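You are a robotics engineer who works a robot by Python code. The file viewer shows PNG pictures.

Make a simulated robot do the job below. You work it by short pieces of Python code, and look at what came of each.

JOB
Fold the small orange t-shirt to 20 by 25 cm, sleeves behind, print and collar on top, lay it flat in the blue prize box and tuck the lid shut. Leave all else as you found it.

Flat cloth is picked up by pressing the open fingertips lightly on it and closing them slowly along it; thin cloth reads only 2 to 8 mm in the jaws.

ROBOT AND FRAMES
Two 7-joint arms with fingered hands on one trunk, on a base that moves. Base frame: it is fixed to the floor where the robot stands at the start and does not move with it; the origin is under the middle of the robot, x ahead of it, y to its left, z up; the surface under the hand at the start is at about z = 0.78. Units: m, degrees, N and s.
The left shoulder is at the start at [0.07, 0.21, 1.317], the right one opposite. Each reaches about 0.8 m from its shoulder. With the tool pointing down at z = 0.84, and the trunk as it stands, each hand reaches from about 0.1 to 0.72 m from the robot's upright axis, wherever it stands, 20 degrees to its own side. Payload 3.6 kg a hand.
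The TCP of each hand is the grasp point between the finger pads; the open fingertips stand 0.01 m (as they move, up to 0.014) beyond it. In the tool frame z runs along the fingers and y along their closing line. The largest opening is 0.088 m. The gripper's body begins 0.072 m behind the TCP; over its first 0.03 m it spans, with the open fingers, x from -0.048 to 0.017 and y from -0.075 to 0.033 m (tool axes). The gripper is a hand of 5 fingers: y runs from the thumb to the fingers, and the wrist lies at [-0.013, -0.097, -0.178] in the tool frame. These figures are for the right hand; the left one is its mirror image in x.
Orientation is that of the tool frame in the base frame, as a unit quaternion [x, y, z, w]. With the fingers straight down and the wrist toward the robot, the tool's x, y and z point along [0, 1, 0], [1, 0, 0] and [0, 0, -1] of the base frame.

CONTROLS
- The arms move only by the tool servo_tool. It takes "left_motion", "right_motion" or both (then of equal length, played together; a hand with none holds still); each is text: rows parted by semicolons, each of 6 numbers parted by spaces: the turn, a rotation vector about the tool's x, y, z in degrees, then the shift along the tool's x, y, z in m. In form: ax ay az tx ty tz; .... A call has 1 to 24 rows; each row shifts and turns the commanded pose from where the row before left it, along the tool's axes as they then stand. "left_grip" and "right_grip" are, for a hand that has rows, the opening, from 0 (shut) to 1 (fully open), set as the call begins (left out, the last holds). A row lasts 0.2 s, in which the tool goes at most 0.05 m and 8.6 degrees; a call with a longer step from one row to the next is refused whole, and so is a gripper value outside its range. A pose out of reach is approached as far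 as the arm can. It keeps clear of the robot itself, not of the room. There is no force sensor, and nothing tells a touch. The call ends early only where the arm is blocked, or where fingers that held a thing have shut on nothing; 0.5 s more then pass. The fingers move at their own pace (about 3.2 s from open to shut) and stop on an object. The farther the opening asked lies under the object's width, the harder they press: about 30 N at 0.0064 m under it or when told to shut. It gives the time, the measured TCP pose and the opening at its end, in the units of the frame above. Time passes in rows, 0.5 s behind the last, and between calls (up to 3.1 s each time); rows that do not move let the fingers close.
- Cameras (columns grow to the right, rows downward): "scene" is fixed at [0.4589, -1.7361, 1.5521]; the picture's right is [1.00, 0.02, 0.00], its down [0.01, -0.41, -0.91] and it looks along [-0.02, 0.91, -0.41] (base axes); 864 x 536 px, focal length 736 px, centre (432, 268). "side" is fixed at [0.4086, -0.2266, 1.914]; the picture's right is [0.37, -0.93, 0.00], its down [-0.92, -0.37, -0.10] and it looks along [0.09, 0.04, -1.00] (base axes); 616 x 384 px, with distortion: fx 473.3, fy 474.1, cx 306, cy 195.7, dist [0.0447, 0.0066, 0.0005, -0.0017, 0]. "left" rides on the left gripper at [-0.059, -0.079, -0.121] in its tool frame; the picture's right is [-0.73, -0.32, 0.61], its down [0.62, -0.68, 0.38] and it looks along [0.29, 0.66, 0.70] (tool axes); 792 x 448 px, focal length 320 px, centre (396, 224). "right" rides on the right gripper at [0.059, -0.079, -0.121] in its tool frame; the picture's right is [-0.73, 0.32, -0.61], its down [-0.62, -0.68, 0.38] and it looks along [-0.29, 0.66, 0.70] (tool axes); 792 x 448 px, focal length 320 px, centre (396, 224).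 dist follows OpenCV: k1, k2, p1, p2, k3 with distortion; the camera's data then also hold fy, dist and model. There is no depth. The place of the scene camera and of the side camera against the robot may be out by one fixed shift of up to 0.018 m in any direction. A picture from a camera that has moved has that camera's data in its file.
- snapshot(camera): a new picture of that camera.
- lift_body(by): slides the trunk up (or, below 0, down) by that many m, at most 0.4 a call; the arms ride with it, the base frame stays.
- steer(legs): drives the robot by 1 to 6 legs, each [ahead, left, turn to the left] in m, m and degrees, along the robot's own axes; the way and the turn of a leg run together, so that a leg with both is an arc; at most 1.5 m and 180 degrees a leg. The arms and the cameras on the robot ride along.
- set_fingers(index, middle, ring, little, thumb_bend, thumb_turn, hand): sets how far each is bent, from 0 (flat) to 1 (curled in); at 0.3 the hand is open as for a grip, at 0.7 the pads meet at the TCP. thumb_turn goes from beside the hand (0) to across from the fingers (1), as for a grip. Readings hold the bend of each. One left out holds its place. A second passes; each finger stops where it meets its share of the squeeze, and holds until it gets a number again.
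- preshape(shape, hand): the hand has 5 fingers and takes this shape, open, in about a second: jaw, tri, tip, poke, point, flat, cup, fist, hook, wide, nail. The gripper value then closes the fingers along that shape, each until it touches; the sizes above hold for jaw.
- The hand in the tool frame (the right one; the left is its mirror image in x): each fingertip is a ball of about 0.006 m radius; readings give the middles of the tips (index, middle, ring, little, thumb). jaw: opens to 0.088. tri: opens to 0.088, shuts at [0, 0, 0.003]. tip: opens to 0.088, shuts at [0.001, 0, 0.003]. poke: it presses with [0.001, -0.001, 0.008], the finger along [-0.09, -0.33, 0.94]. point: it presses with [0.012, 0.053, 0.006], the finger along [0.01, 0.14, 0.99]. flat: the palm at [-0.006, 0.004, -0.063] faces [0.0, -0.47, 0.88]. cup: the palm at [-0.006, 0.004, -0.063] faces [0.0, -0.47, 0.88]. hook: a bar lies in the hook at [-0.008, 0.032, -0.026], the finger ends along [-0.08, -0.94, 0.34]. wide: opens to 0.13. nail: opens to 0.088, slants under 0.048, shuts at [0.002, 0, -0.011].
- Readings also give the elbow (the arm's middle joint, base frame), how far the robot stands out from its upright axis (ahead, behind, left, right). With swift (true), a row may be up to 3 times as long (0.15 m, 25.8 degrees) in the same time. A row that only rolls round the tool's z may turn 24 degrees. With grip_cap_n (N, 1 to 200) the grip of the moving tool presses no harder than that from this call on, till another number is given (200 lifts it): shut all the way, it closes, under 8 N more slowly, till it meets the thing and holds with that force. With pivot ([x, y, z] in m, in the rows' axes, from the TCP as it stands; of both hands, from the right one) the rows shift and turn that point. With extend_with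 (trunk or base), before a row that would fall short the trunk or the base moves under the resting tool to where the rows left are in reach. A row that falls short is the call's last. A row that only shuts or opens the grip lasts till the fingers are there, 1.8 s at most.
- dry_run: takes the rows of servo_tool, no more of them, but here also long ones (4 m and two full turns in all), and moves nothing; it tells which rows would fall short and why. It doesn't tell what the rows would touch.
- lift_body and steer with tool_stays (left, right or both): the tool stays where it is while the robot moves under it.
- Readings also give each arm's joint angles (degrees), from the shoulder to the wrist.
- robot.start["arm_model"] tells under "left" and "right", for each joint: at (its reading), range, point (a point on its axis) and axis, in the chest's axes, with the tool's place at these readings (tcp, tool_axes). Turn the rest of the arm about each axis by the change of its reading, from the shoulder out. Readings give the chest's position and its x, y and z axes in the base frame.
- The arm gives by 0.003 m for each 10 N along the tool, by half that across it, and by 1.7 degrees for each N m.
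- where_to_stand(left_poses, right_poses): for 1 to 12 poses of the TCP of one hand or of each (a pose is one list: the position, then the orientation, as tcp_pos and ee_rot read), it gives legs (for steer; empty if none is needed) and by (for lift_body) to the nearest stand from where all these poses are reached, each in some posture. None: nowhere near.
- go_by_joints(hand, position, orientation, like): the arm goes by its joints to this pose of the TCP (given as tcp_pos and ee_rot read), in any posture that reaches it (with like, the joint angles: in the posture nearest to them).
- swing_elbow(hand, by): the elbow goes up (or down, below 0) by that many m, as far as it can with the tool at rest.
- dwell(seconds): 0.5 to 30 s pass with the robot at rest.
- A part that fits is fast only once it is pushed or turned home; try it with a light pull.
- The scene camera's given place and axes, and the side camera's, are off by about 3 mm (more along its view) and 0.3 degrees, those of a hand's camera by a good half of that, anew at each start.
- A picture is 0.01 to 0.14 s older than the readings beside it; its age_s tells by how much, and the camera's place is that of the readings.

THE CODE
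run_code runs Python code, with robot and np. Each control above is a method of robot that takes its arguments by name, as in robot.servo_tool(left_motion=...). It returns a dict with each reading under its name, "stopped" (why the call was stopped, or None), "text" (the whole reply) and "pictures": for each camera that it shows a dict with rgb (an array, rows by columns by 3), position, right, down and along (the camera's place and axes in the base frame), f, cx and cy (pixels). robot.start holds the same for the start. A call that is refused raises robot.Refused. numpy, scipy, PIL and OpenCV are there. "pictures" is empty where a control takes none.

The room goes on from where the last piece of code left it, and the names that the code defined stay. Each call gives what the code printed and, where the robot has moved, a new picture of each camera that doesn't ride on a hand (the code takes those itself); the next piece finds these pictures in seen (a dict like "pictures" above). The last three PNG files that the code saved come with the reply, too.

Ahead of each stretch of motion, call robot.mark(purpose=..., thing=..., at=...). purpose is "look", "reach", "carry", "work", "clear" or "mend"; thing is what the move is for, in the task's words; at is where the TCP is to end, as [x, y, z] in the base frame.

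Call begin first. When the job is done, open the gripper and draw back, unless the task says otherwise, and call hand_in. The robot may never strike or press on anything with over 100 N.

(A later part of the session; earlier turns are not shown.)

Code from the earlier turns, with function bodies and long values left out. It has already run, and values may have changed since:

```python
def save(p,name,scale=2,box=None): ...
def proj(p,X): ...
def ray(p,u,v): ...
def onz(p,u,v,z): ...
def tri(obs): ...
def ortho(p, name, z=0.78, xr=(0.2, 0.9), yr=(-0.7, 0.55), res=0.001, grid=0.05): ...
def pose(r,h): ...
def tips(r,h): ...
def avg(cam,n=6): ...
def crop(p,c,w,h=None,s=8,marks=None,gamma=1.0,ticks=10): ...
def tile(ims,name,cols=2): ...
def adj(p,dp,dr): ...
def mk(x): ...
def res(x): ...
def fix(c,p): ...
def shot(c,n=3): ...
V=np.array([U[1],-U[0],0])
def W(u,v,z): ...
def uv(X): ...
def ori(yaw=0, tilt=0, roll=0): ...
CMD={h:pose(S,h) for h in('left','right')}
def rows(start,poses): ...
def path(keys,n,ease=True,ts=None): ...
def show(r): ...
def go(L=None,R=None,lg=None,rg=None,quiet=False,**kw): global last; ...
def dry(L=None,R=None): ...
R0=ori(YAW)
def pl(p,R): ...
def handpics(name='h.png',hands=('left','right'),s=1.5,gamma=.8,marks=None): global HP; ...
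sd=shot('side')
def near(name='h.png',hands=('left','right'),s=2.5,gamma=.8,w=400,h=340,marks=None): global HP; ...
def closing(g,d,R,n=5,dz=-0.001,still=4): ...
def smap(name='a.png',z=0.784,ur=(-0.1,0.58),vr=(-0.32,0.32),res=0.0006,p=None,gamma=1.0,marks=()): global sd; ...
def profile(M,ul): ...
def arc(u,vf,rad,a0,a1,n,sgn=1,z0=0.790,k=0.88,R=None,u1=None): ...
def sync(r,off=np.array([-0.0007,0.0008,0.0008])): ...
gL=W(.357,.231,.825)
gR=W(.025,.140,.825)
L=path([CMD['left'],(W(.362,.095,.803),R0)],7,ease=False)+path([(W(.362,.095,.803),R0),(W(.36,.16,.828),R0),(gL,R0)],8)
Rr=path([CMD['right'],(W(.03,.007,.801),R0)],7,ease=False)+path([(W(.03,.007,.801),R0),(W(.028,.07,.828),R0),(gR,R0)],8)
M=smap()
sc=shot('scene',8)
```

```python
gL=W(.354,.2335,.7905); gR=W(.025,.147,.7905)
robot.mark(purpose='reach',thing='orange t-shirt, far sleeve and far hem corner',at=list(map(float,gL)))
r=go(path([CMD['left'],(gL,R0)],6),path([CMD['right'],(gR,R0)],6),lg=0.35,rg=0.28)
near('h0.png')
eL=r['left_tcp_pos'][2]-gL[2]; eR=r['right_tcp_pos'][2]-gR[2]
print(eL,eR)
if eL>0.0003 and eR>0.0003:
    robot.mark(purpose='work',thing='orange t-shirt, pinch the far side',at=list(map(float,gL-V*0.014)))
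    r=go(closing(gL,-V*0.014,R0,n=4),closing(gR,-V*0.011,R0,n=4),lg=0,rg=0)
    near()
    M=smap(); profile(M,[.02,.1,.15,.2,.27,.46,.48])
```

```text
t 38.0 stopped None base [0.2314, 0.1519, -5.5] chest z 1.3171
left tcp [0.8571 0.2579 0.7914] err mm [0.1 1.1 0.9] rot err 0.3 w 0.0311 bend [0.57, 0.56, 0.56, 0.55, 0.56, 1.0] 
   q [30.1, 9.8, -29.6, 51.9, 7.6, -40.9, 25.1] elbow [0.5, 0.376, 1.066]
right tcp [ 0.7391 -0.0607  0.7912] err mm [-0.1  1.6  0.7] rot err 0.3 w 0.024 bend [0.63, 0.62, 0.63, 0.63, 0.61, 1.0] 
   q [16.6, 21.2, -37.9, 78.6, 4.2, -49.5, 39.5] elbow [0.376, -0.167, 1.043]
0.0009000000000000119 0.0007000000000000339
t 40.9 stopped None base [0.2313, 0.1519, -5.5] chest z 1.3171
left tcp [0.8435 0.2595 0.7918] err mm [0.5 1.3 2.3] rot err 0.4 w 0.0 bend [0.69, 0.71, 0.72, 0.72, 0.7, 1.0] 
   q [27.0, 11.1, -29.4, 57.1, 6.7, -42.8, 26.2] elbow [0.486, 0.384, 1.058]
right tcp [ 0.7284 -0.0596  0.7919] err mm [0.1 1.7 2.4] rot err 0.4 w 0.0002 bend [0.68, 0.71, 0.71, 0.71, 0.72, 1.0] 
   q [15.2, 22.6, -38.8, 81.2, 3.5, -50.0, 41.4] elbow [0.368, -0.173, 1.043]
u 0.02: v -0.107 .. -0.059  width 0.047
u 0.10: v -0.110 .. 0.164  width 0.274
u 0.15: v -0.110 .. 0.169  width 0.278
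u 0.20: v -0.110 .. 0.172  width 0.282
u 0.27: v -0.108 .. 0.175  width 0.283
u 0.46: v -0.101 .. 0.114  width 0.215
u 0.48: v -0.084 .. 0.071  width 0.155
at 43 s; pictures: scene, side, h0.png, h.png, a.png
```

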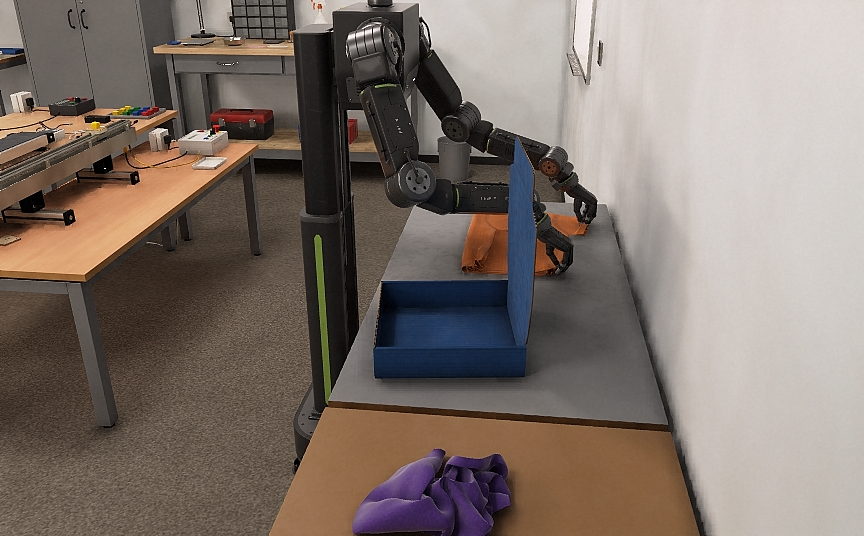

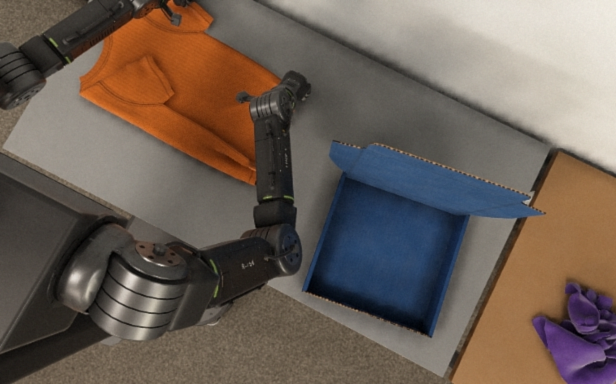

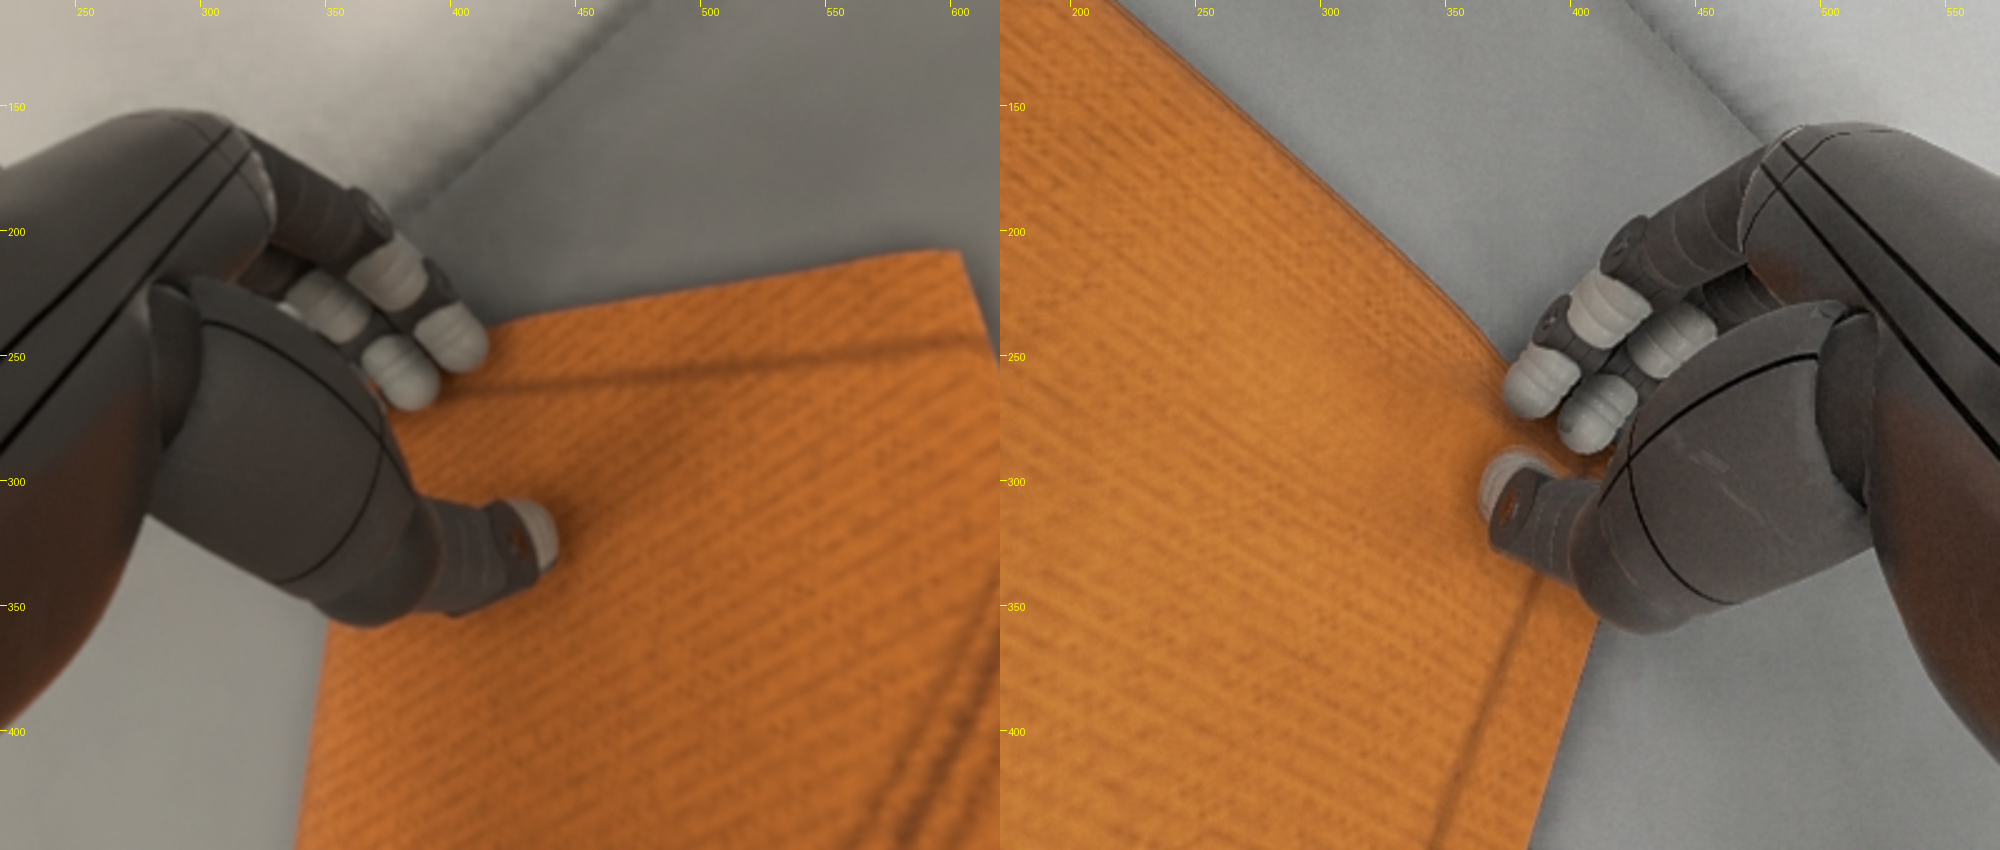

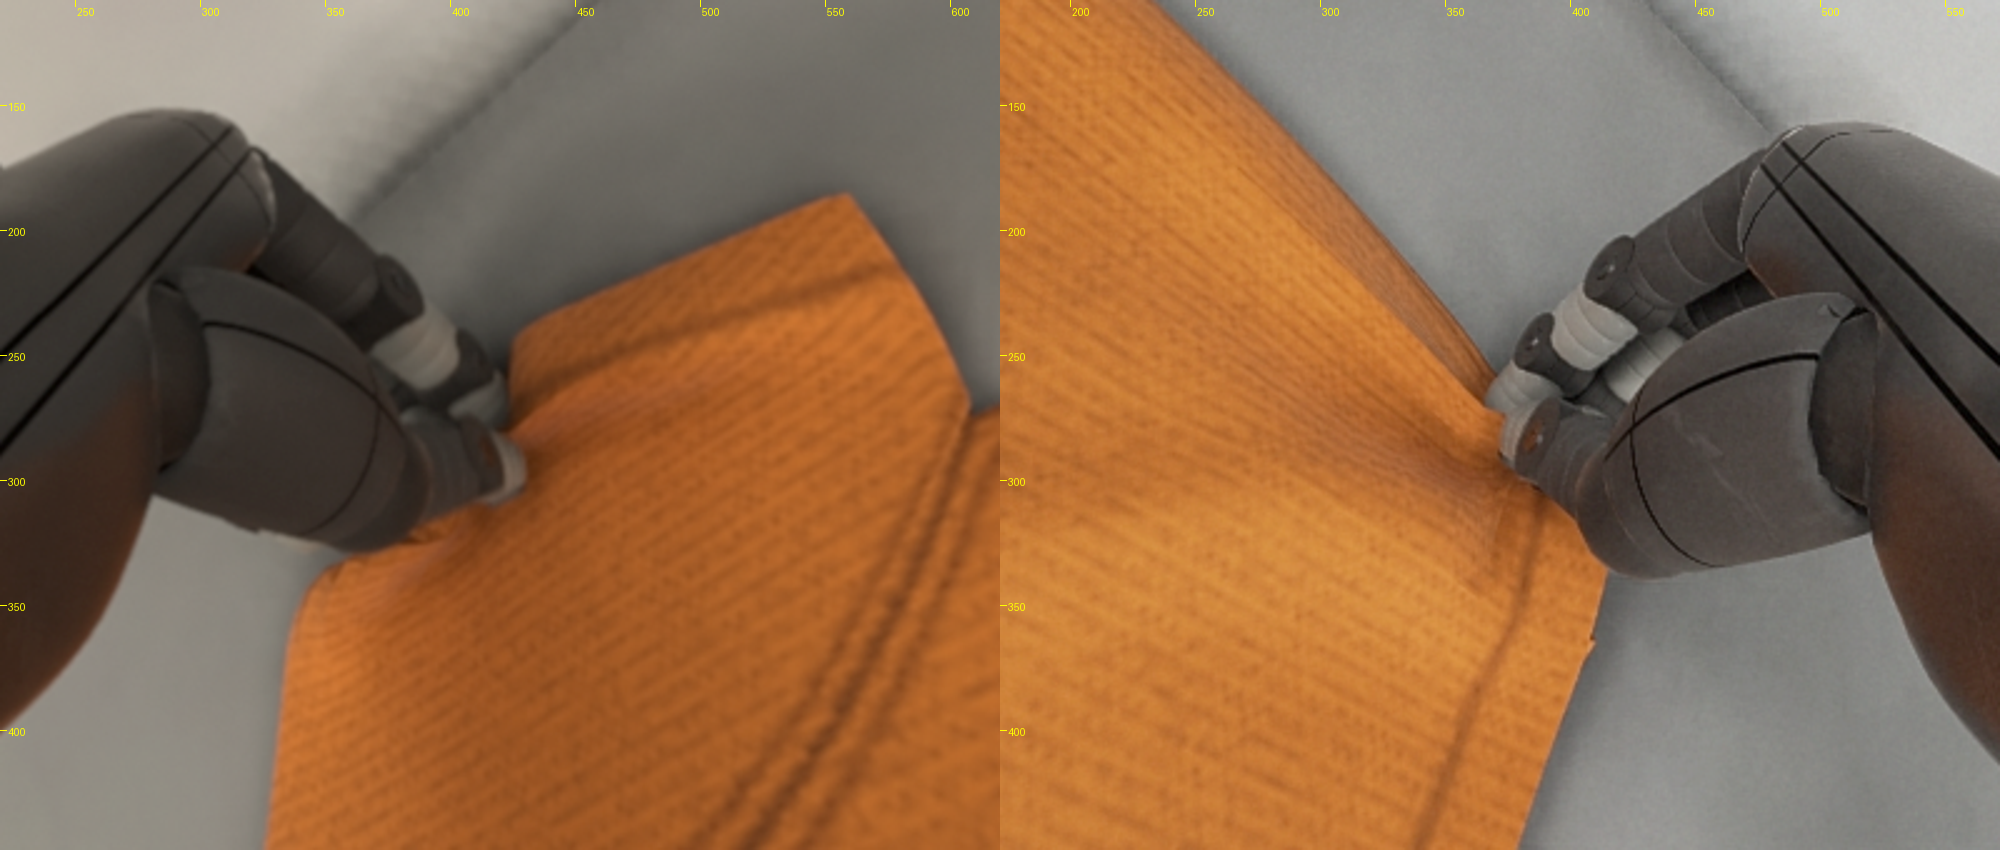

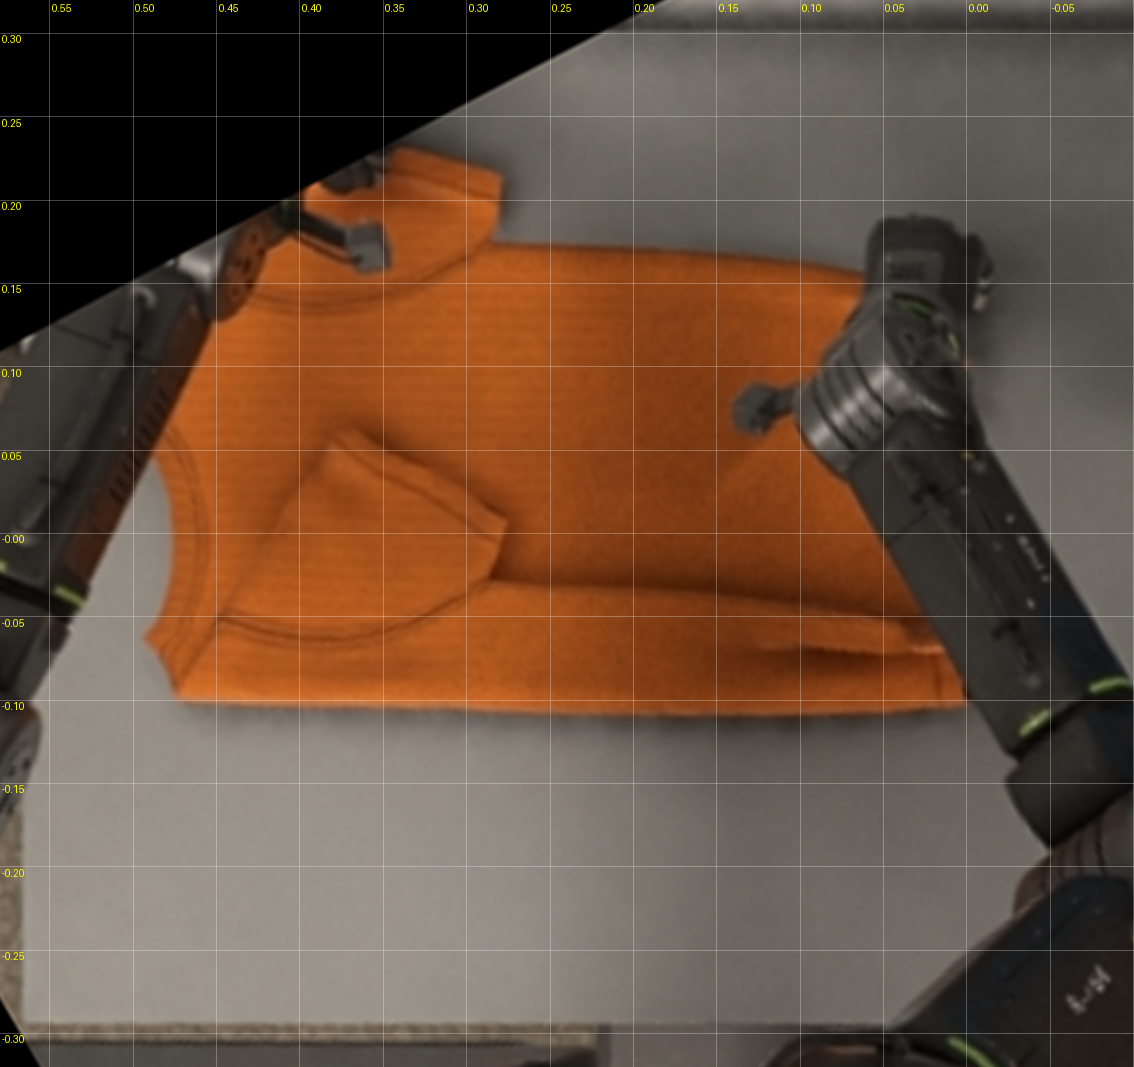

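```python
L=arc(.354,.097,.1225,0,85,10,sgn=-1); Rr=arc(.025,.092,.044,0,85,10,sgn=-1,k=0.95)
robot.mark(purpose='work',thing='orange t-shirt, fold the far side over',at=list(map(float,L[-1][0])))
r=go(L,Rr)
near()
sc=shot('scene'); crop(sc,(520,230),200,120,s=6,ticks=20).save('s.png')
```

```text
t 45.3 stopped None base [0.2314, 0.1519, -5.5] chest z 1.317
left tcp [0.7322 0.2709 0.898 ] err mm [0.5 2.  0.6] rot err 0.4 w 0.0 bend [0.69, 0.71, 0.72, 0.72, 0.73, 1.0] 
   q [7.7, 23.8, -26.6, 107.9, 5.6, -70.8, 33.1] elbow [0.397, 0.46, 1.037]
right tcp [ 0.6877 -0.0554  0.8314] err mm [-0.6  2.  -0.2] rot err 0.1 w 0.0 bend [0.67, 0.71, 0.72, 0.72, 0.78, 1.0] 
   q [8.7, 27.7, -37.1, 98.3, 2.9, -59.4, 43.3] elbow [0.332, -0.196, 1.044]
at 45 s; pictures: scene, side, h.png, s.png
```

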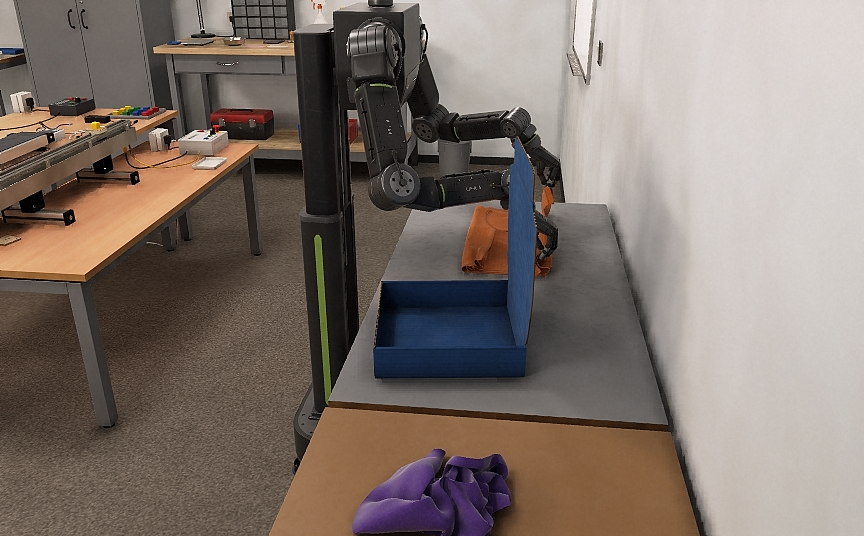

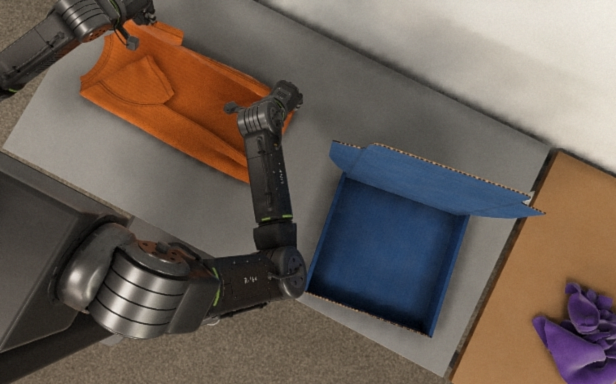

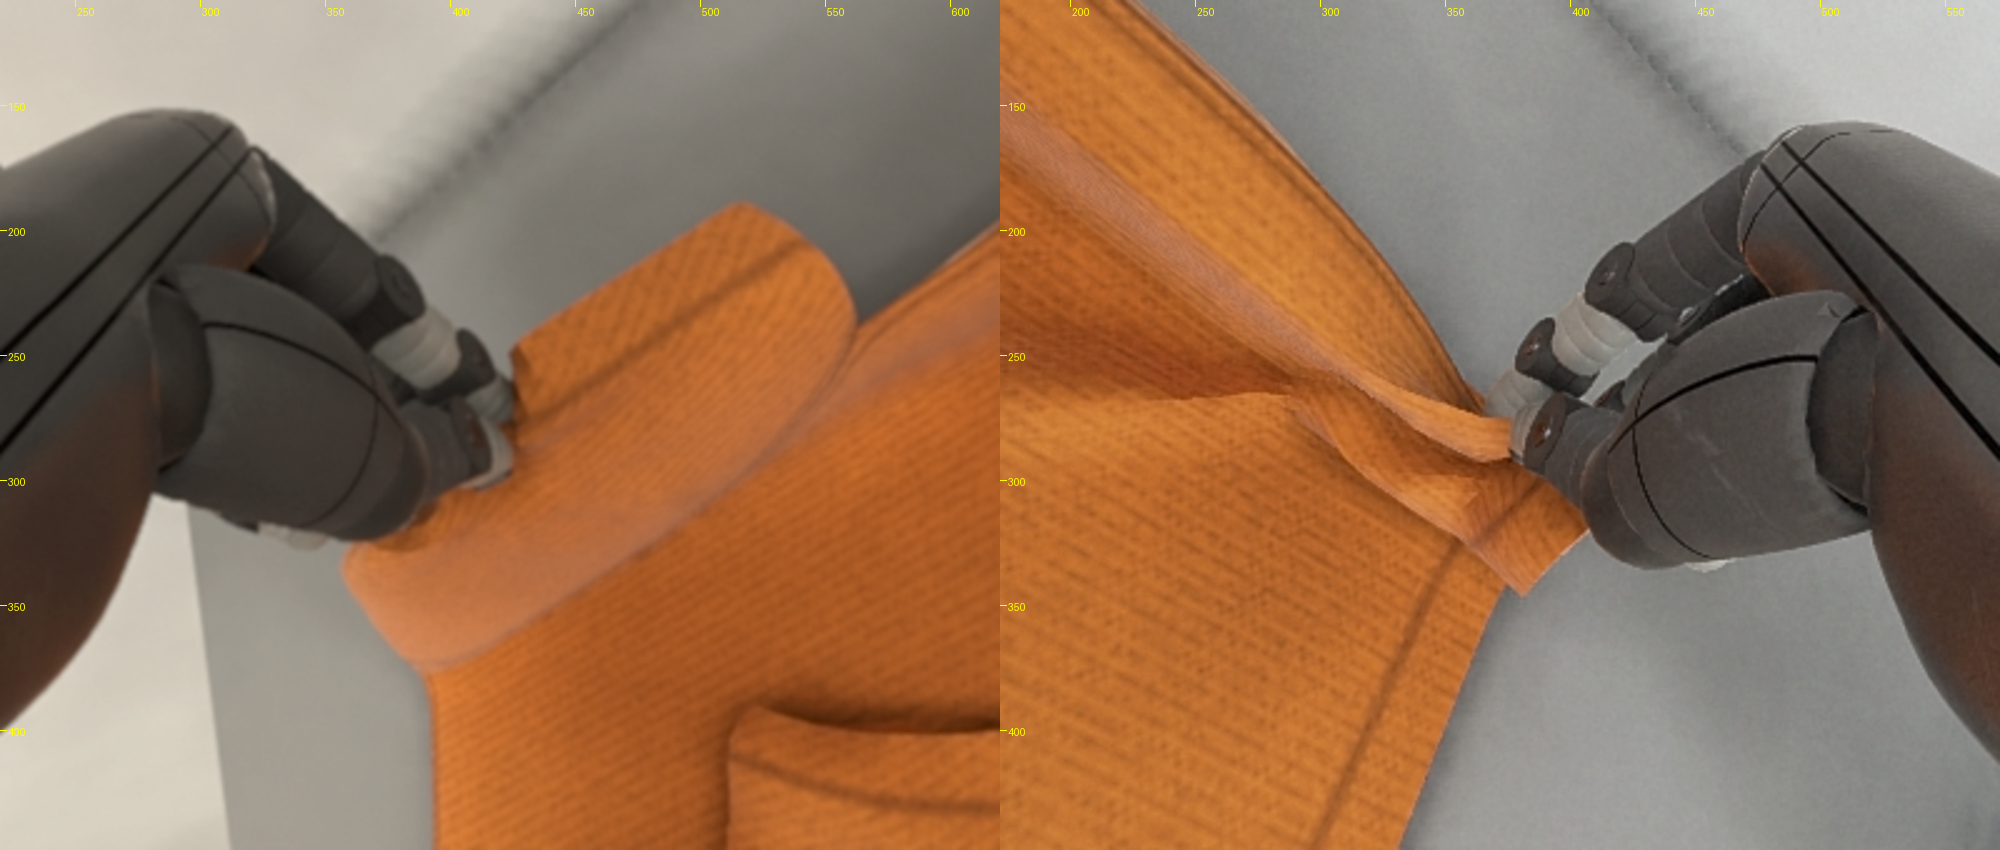

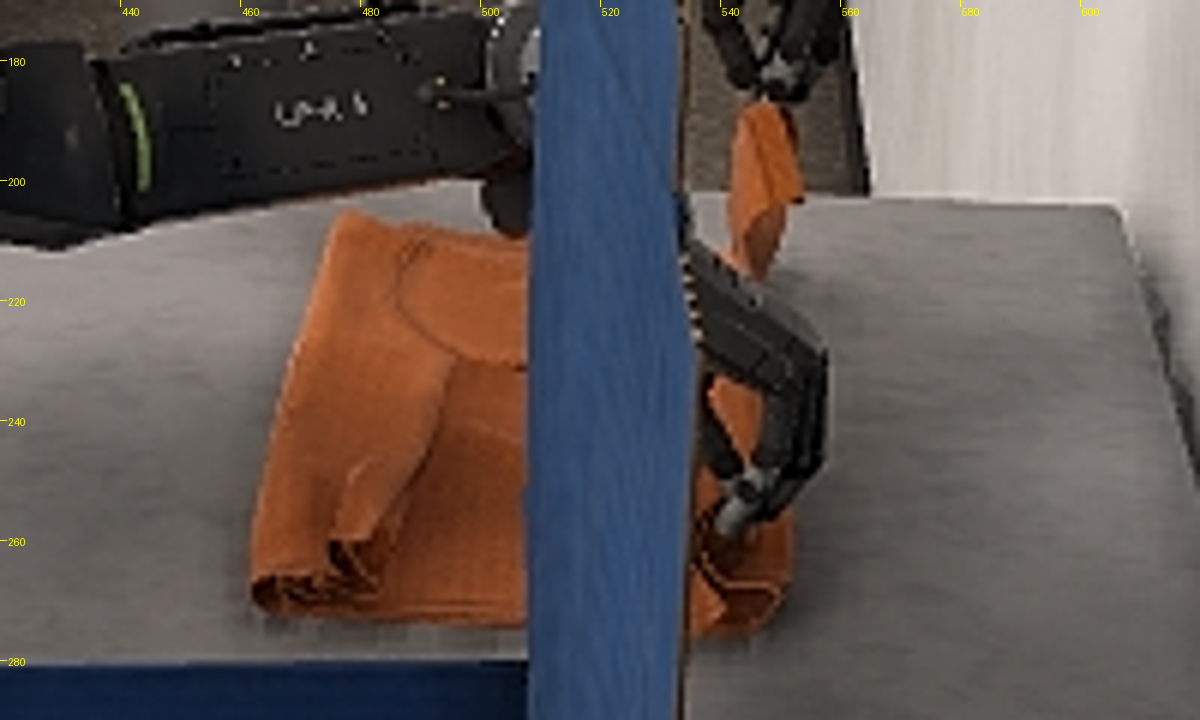

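```python
L=path([CMD['left'],(W(.354,.045,.887),R0),(W(.354,-.003,.848),R0),(W(.354,-.023,.812),R0)],10)
Rr=path([CMD['right'],(W(.025,.073,.828),R0),(W(.025,.056,.817),R0),(W(.025,.046,.805),R0)],10)
robot.mark(purpose='work',thing='orange t-shirt, fold the far side over',at=list(map(float,L[-1][0])))
r=go(L,Rr)
handpics(s=1.5)
M=smap(); profile(M,[.02,.1,.15,.2,.27,.35,.46,.48])
sc=shot('scene'); crop(sc,(510,240),130,90,s=9,ticks=20).save('s.png')
```

```text
t 48.0 stopped None base [0.2314, 0.1519, -5.5] chest z 1.3167
left tcp [0.6016 0.2827 0.8123] err mm [-0.1  1.2  0.3] rot err 0.3 w 0.0 bend [0.69, 0.71, 0.72, 0.72, 0.73, 1.0] 
   q [-16.4, 26.9, -28.3, 113.3, -10.0, -55.9, 43.2] elbow [0.281, 0.487, 1.041]
right tcp [ 0.6386 -0.0511  0.8054] err mm [-0.1  1.5  0.4] rot err 0.1 w 0.0 bend [0.67, 0.71, 0.72, 0.72, 0.78, 1.0] 
   q [0.3, 29.1, -37.0, 101.8, -3.2, -56.2, 47.1] elbow [0.292, -0.199, 1.04]
u 0.10: v -0.110 .. 0.091  width 0.202
u 0.15: v -0.109 .. 0.087  width 0.196
u 0.20: v -0.110 .. 0.086  width 0.196
u 0.27: v -0.108 .. 0.085  width 0.193
u 0.35: v -0.105 .. 0.086  width 0.191
u 0.46: v -0.008 .. 0.087  width 0.095
u 0.48: v 0.028 .. 0.067  width 0.039
at 51 s; pictures: scene, side, h.png, a.png, s.png
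```

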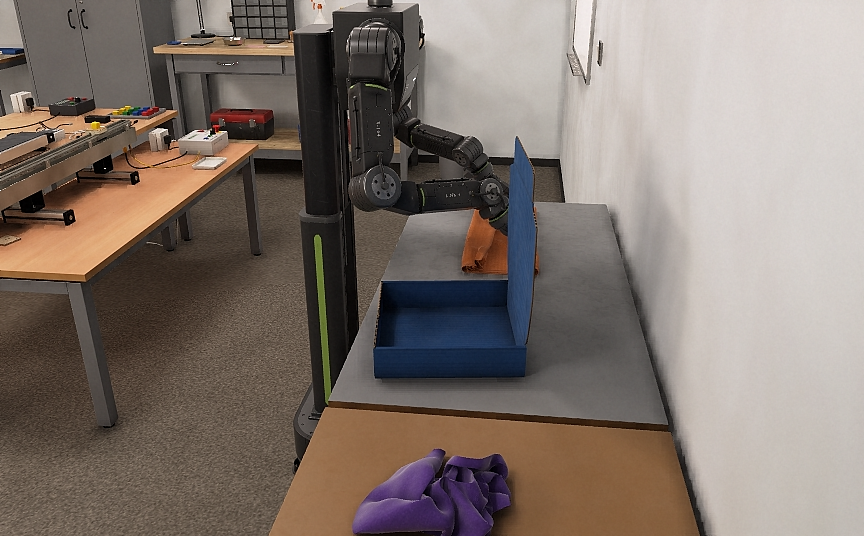

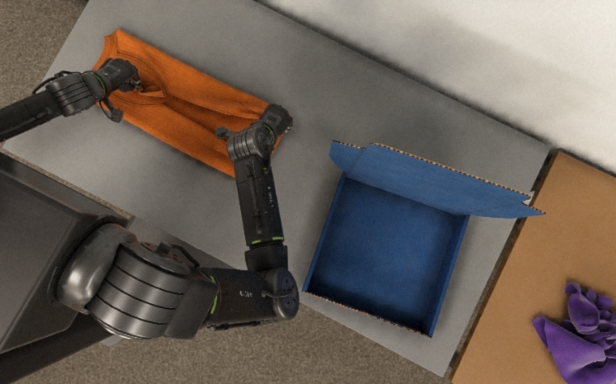

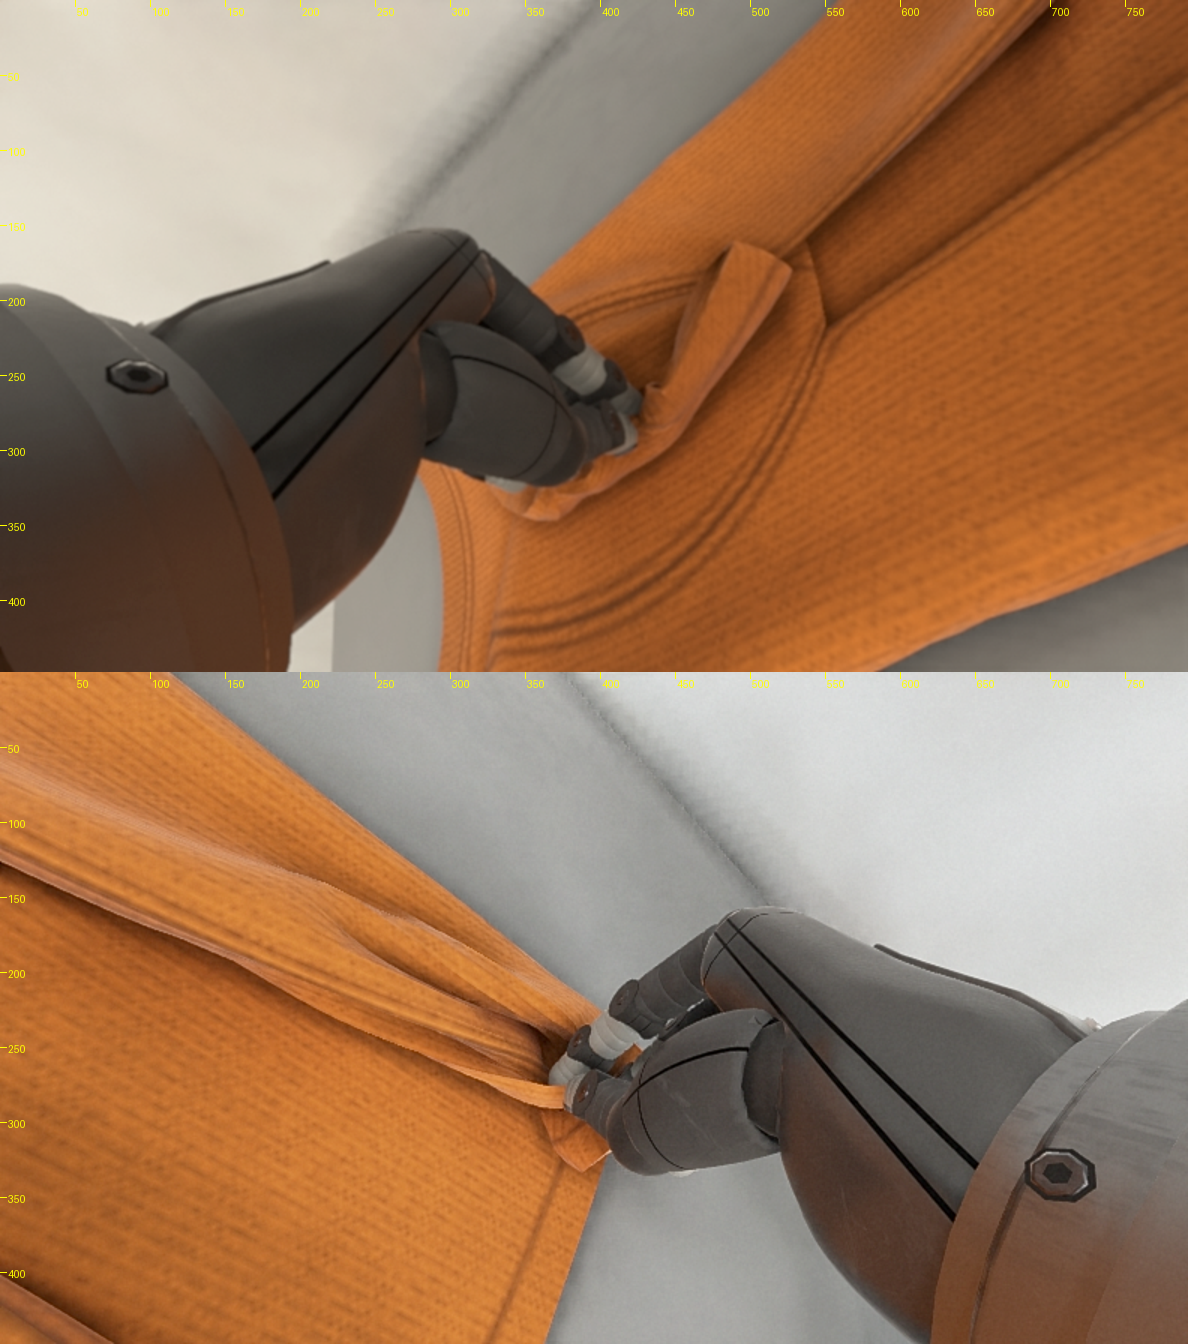

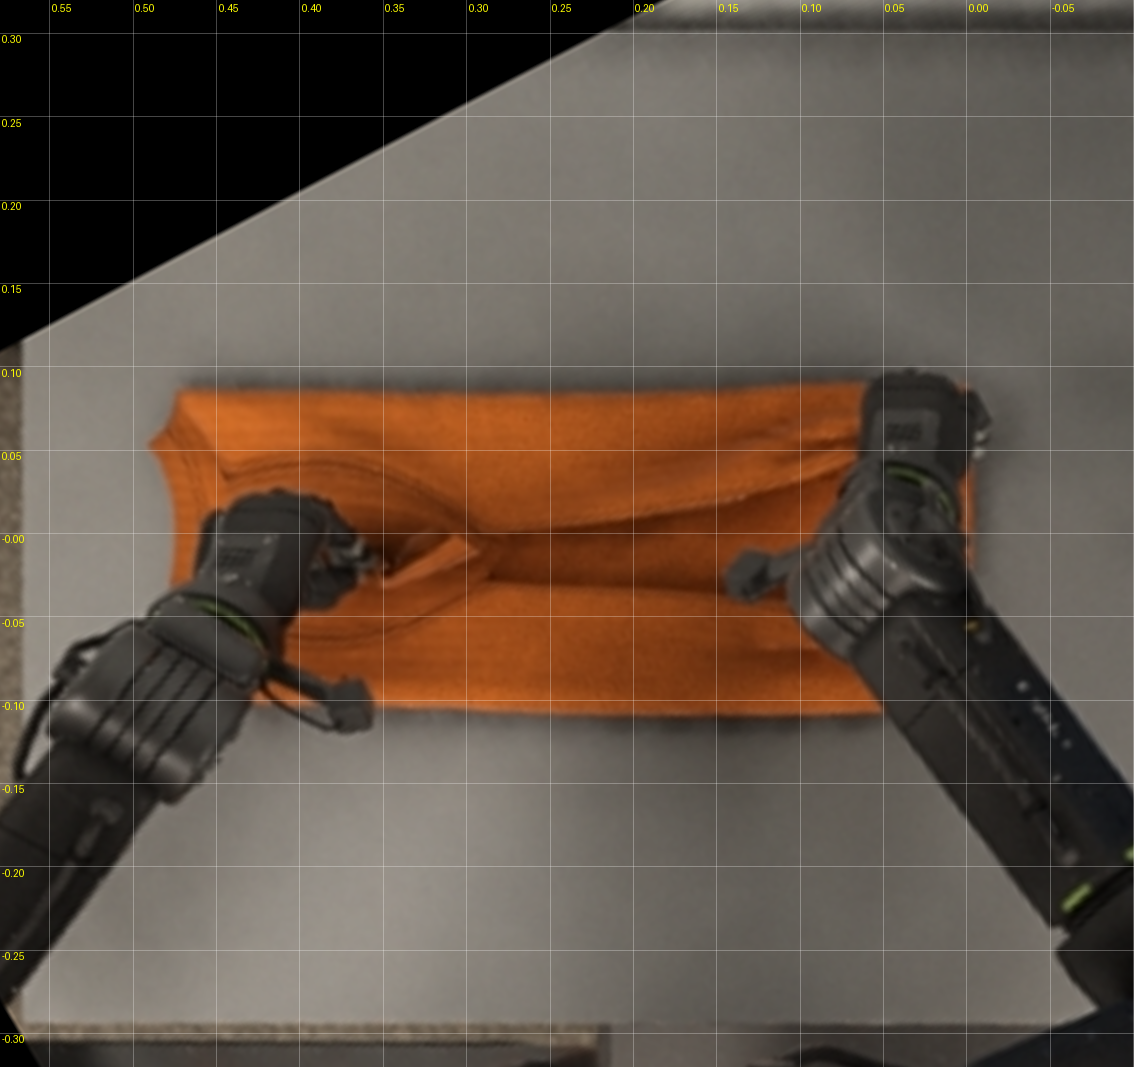

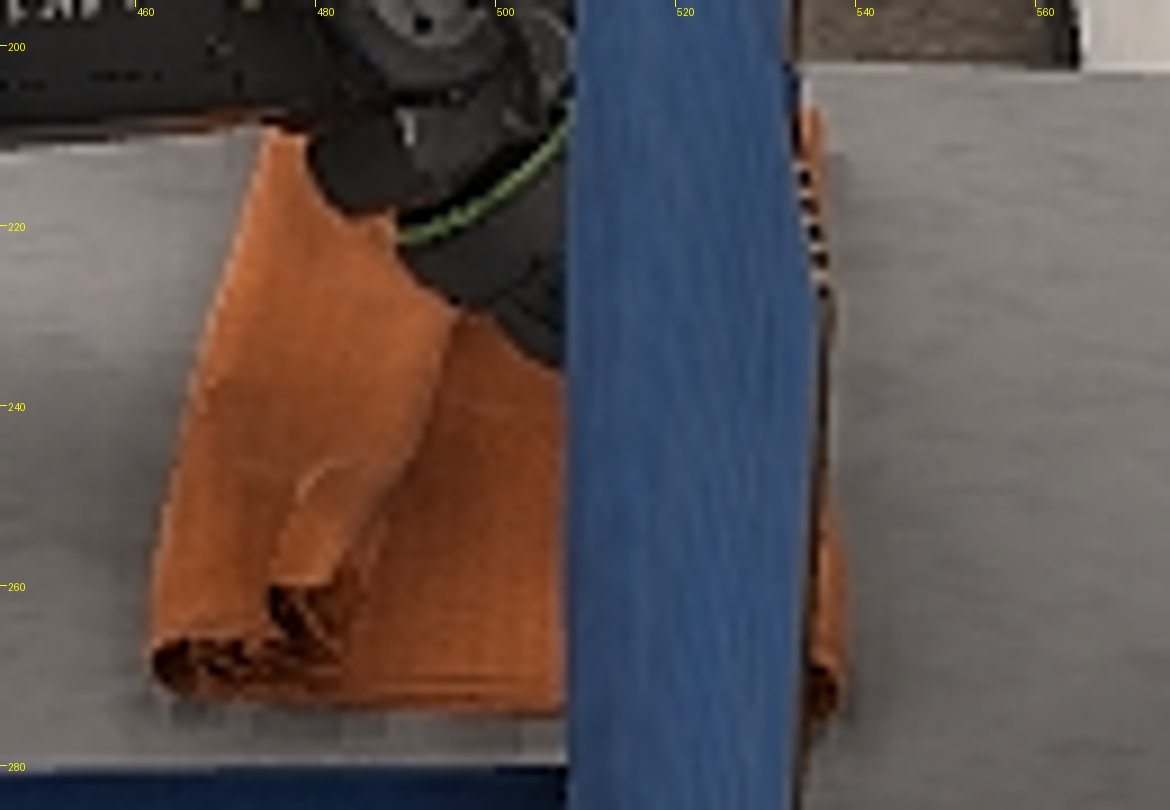

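```python
a=(W(.354,-.043,.807),R0); b=(W(.025,.028,.800),R0)
L=path([CMD['left'],a],6,ease=False)+path([a,(W(.354,-.105,.806),R0)],7,ease=False)+path([(W(.354,-.105,.806),R0),(W(.35,-.13,.835),R0),(W(.33,-.135,.87),R0)],5)
Rr=path([CMD['right'],b],6,ease=False)+path([b,(W(.025,-.018,.799),R0)],7,ease=False)+path([(W(.025,-.018,.799),R0),(W(.027,-.03,.83),R0),(W(.035,-.10,.84),R0)],5)
robot.mark(purpose='clear',thing='orange t-shirt, let the far flap go and stroke it flat',at=list(map(float,L[-1][0])))
r=go(L,Rr,lg=0.4,rg=0.35)
handpics(s=1.5)
M=smap(); profile(M,[.02,.1,.15,.2,.27,.35,.46,.48])
```

```text
t 55.1 stopped None base [0.2314, 0.1519, -5.5] chest z 1.3173
left tcp [0.4873 0.2699 0.8713] err mm [-0.6  1.5  1.3] rot err 0.3 w 0.036 bend [0.54, 0.54, 0.54, 0.54, 0.53, 1.0] 
   q [-37.6, 27.5, -29.5, 134.7, -24.8, -61.5, 46.3] elbow [0.186, 0.499, 1.081]
right tcp [ 0.4933 -0.0271  0.8411] err mm [-1.   1.5  1.1] rot err 0.2 w 0.0323 bend [0.56, 0.56, 0.56, 0.56, 0.55, 1.0] 
   q [-23.9, 36.5, -37.5, 126.5, -20.0, -62.0, 57.4] elbow [0.181, -0.222, 1.073]
u 0.02: v -0.051 .. 0.090  width 0.140
u 0.10: v -0.110 .. 0.090  width 0.200
u 0.15: v -0.109 .. 0.087  width 0.196
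u 0.20: v -0.110 .. 0.086  width 0.196
u 0.27: v -0.108 .. 0.086  width 0.194
u 0.35: v -0.106 .. 0.087  width 0.193
u 0.46: v -0.101 .. 0.088  width 0.189
u 0.48: v -0.082 .. 0.067  width 0.149
at 55 s; pictures: scene, side, h.png, a.png
```

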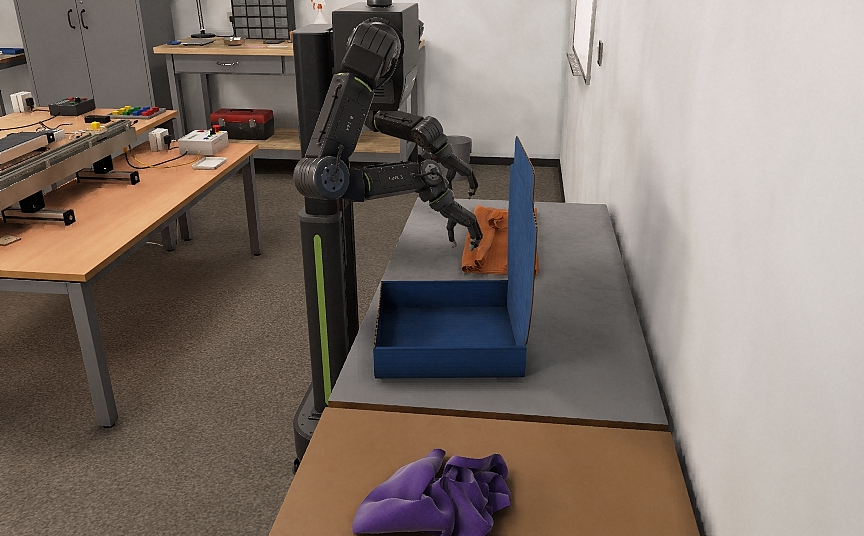

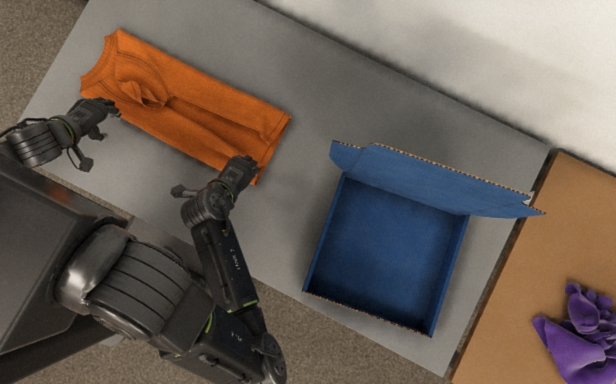

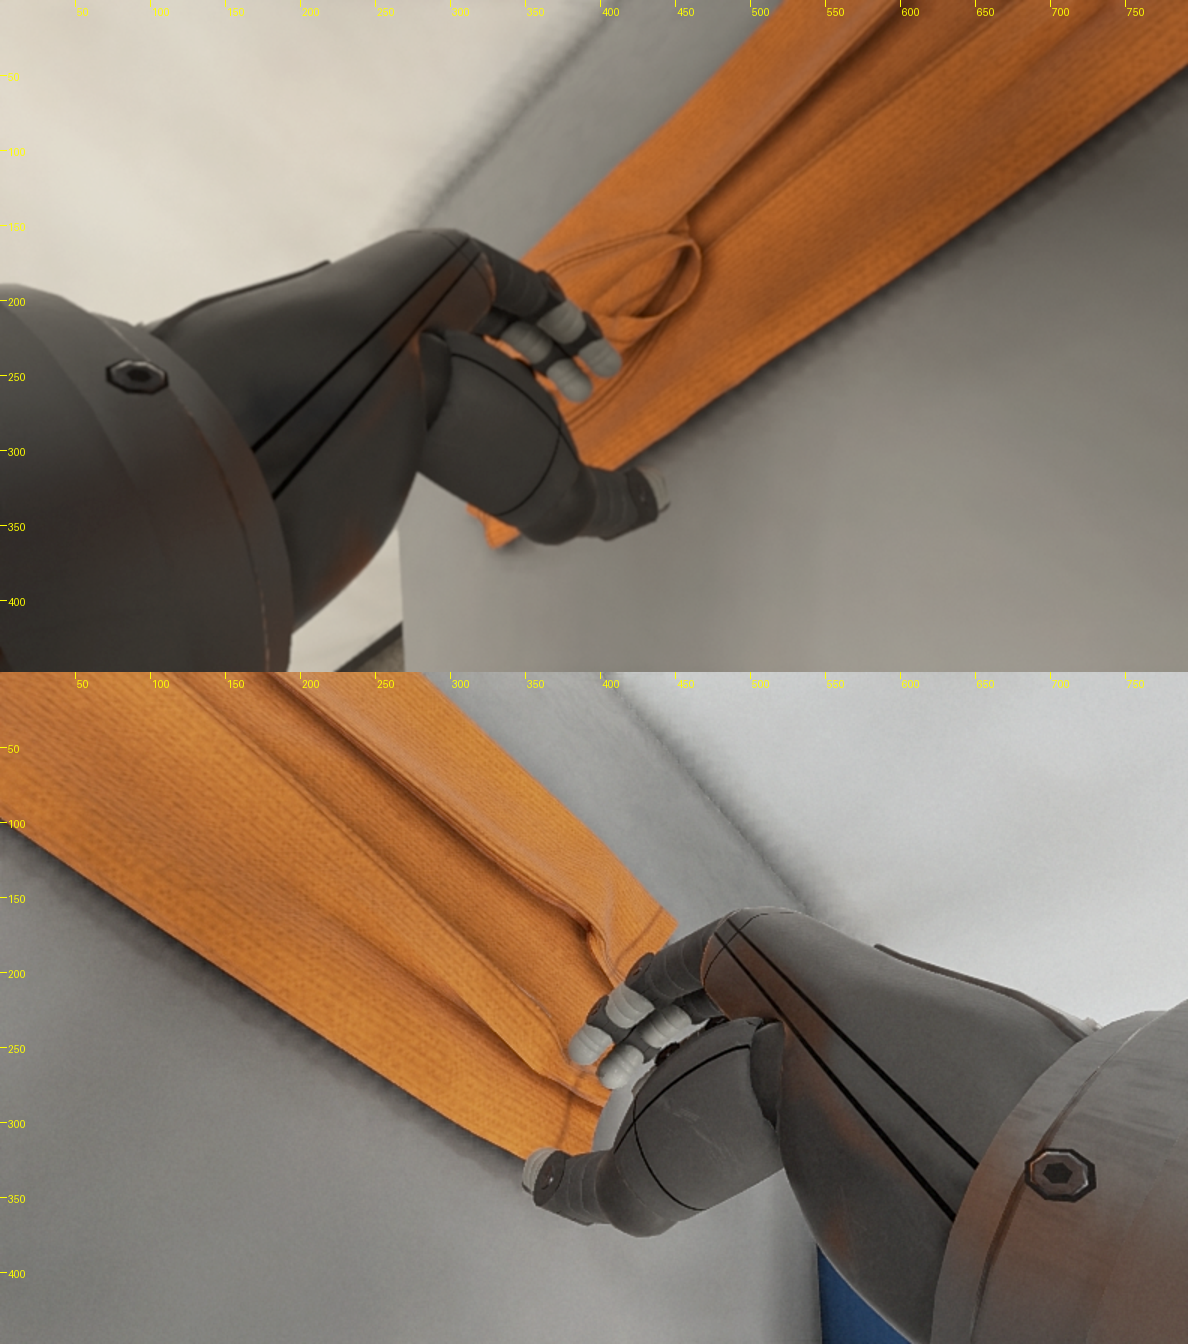

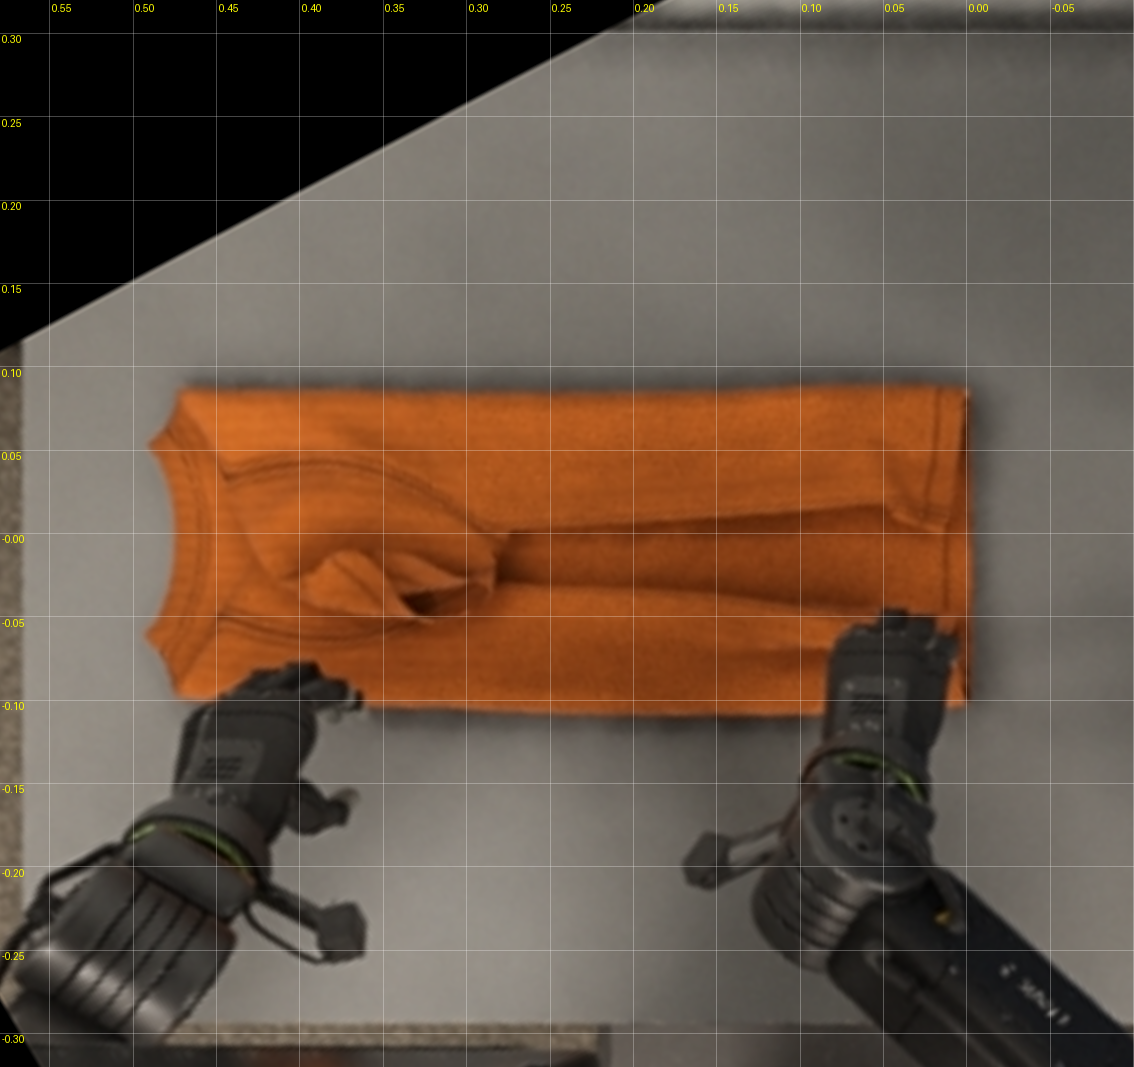

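```python
sc=shot('scene',8); HP['left']=shot('left',6)
tile([crop(sc,(490,235),70,70,s=11,gamma=1.1),crop(sd,(140,90),70,70,s=11,gamma=1.1),crop(HP['left'],(420,200),140,140,s=5.5,ticks=20,gamma=1.1),crop(HP['right'],(370,230),200,200,s=3.85,ticks=20,gamma=1.1)],'s.png')
```

```text
at 55 s; pictures: s.png
```

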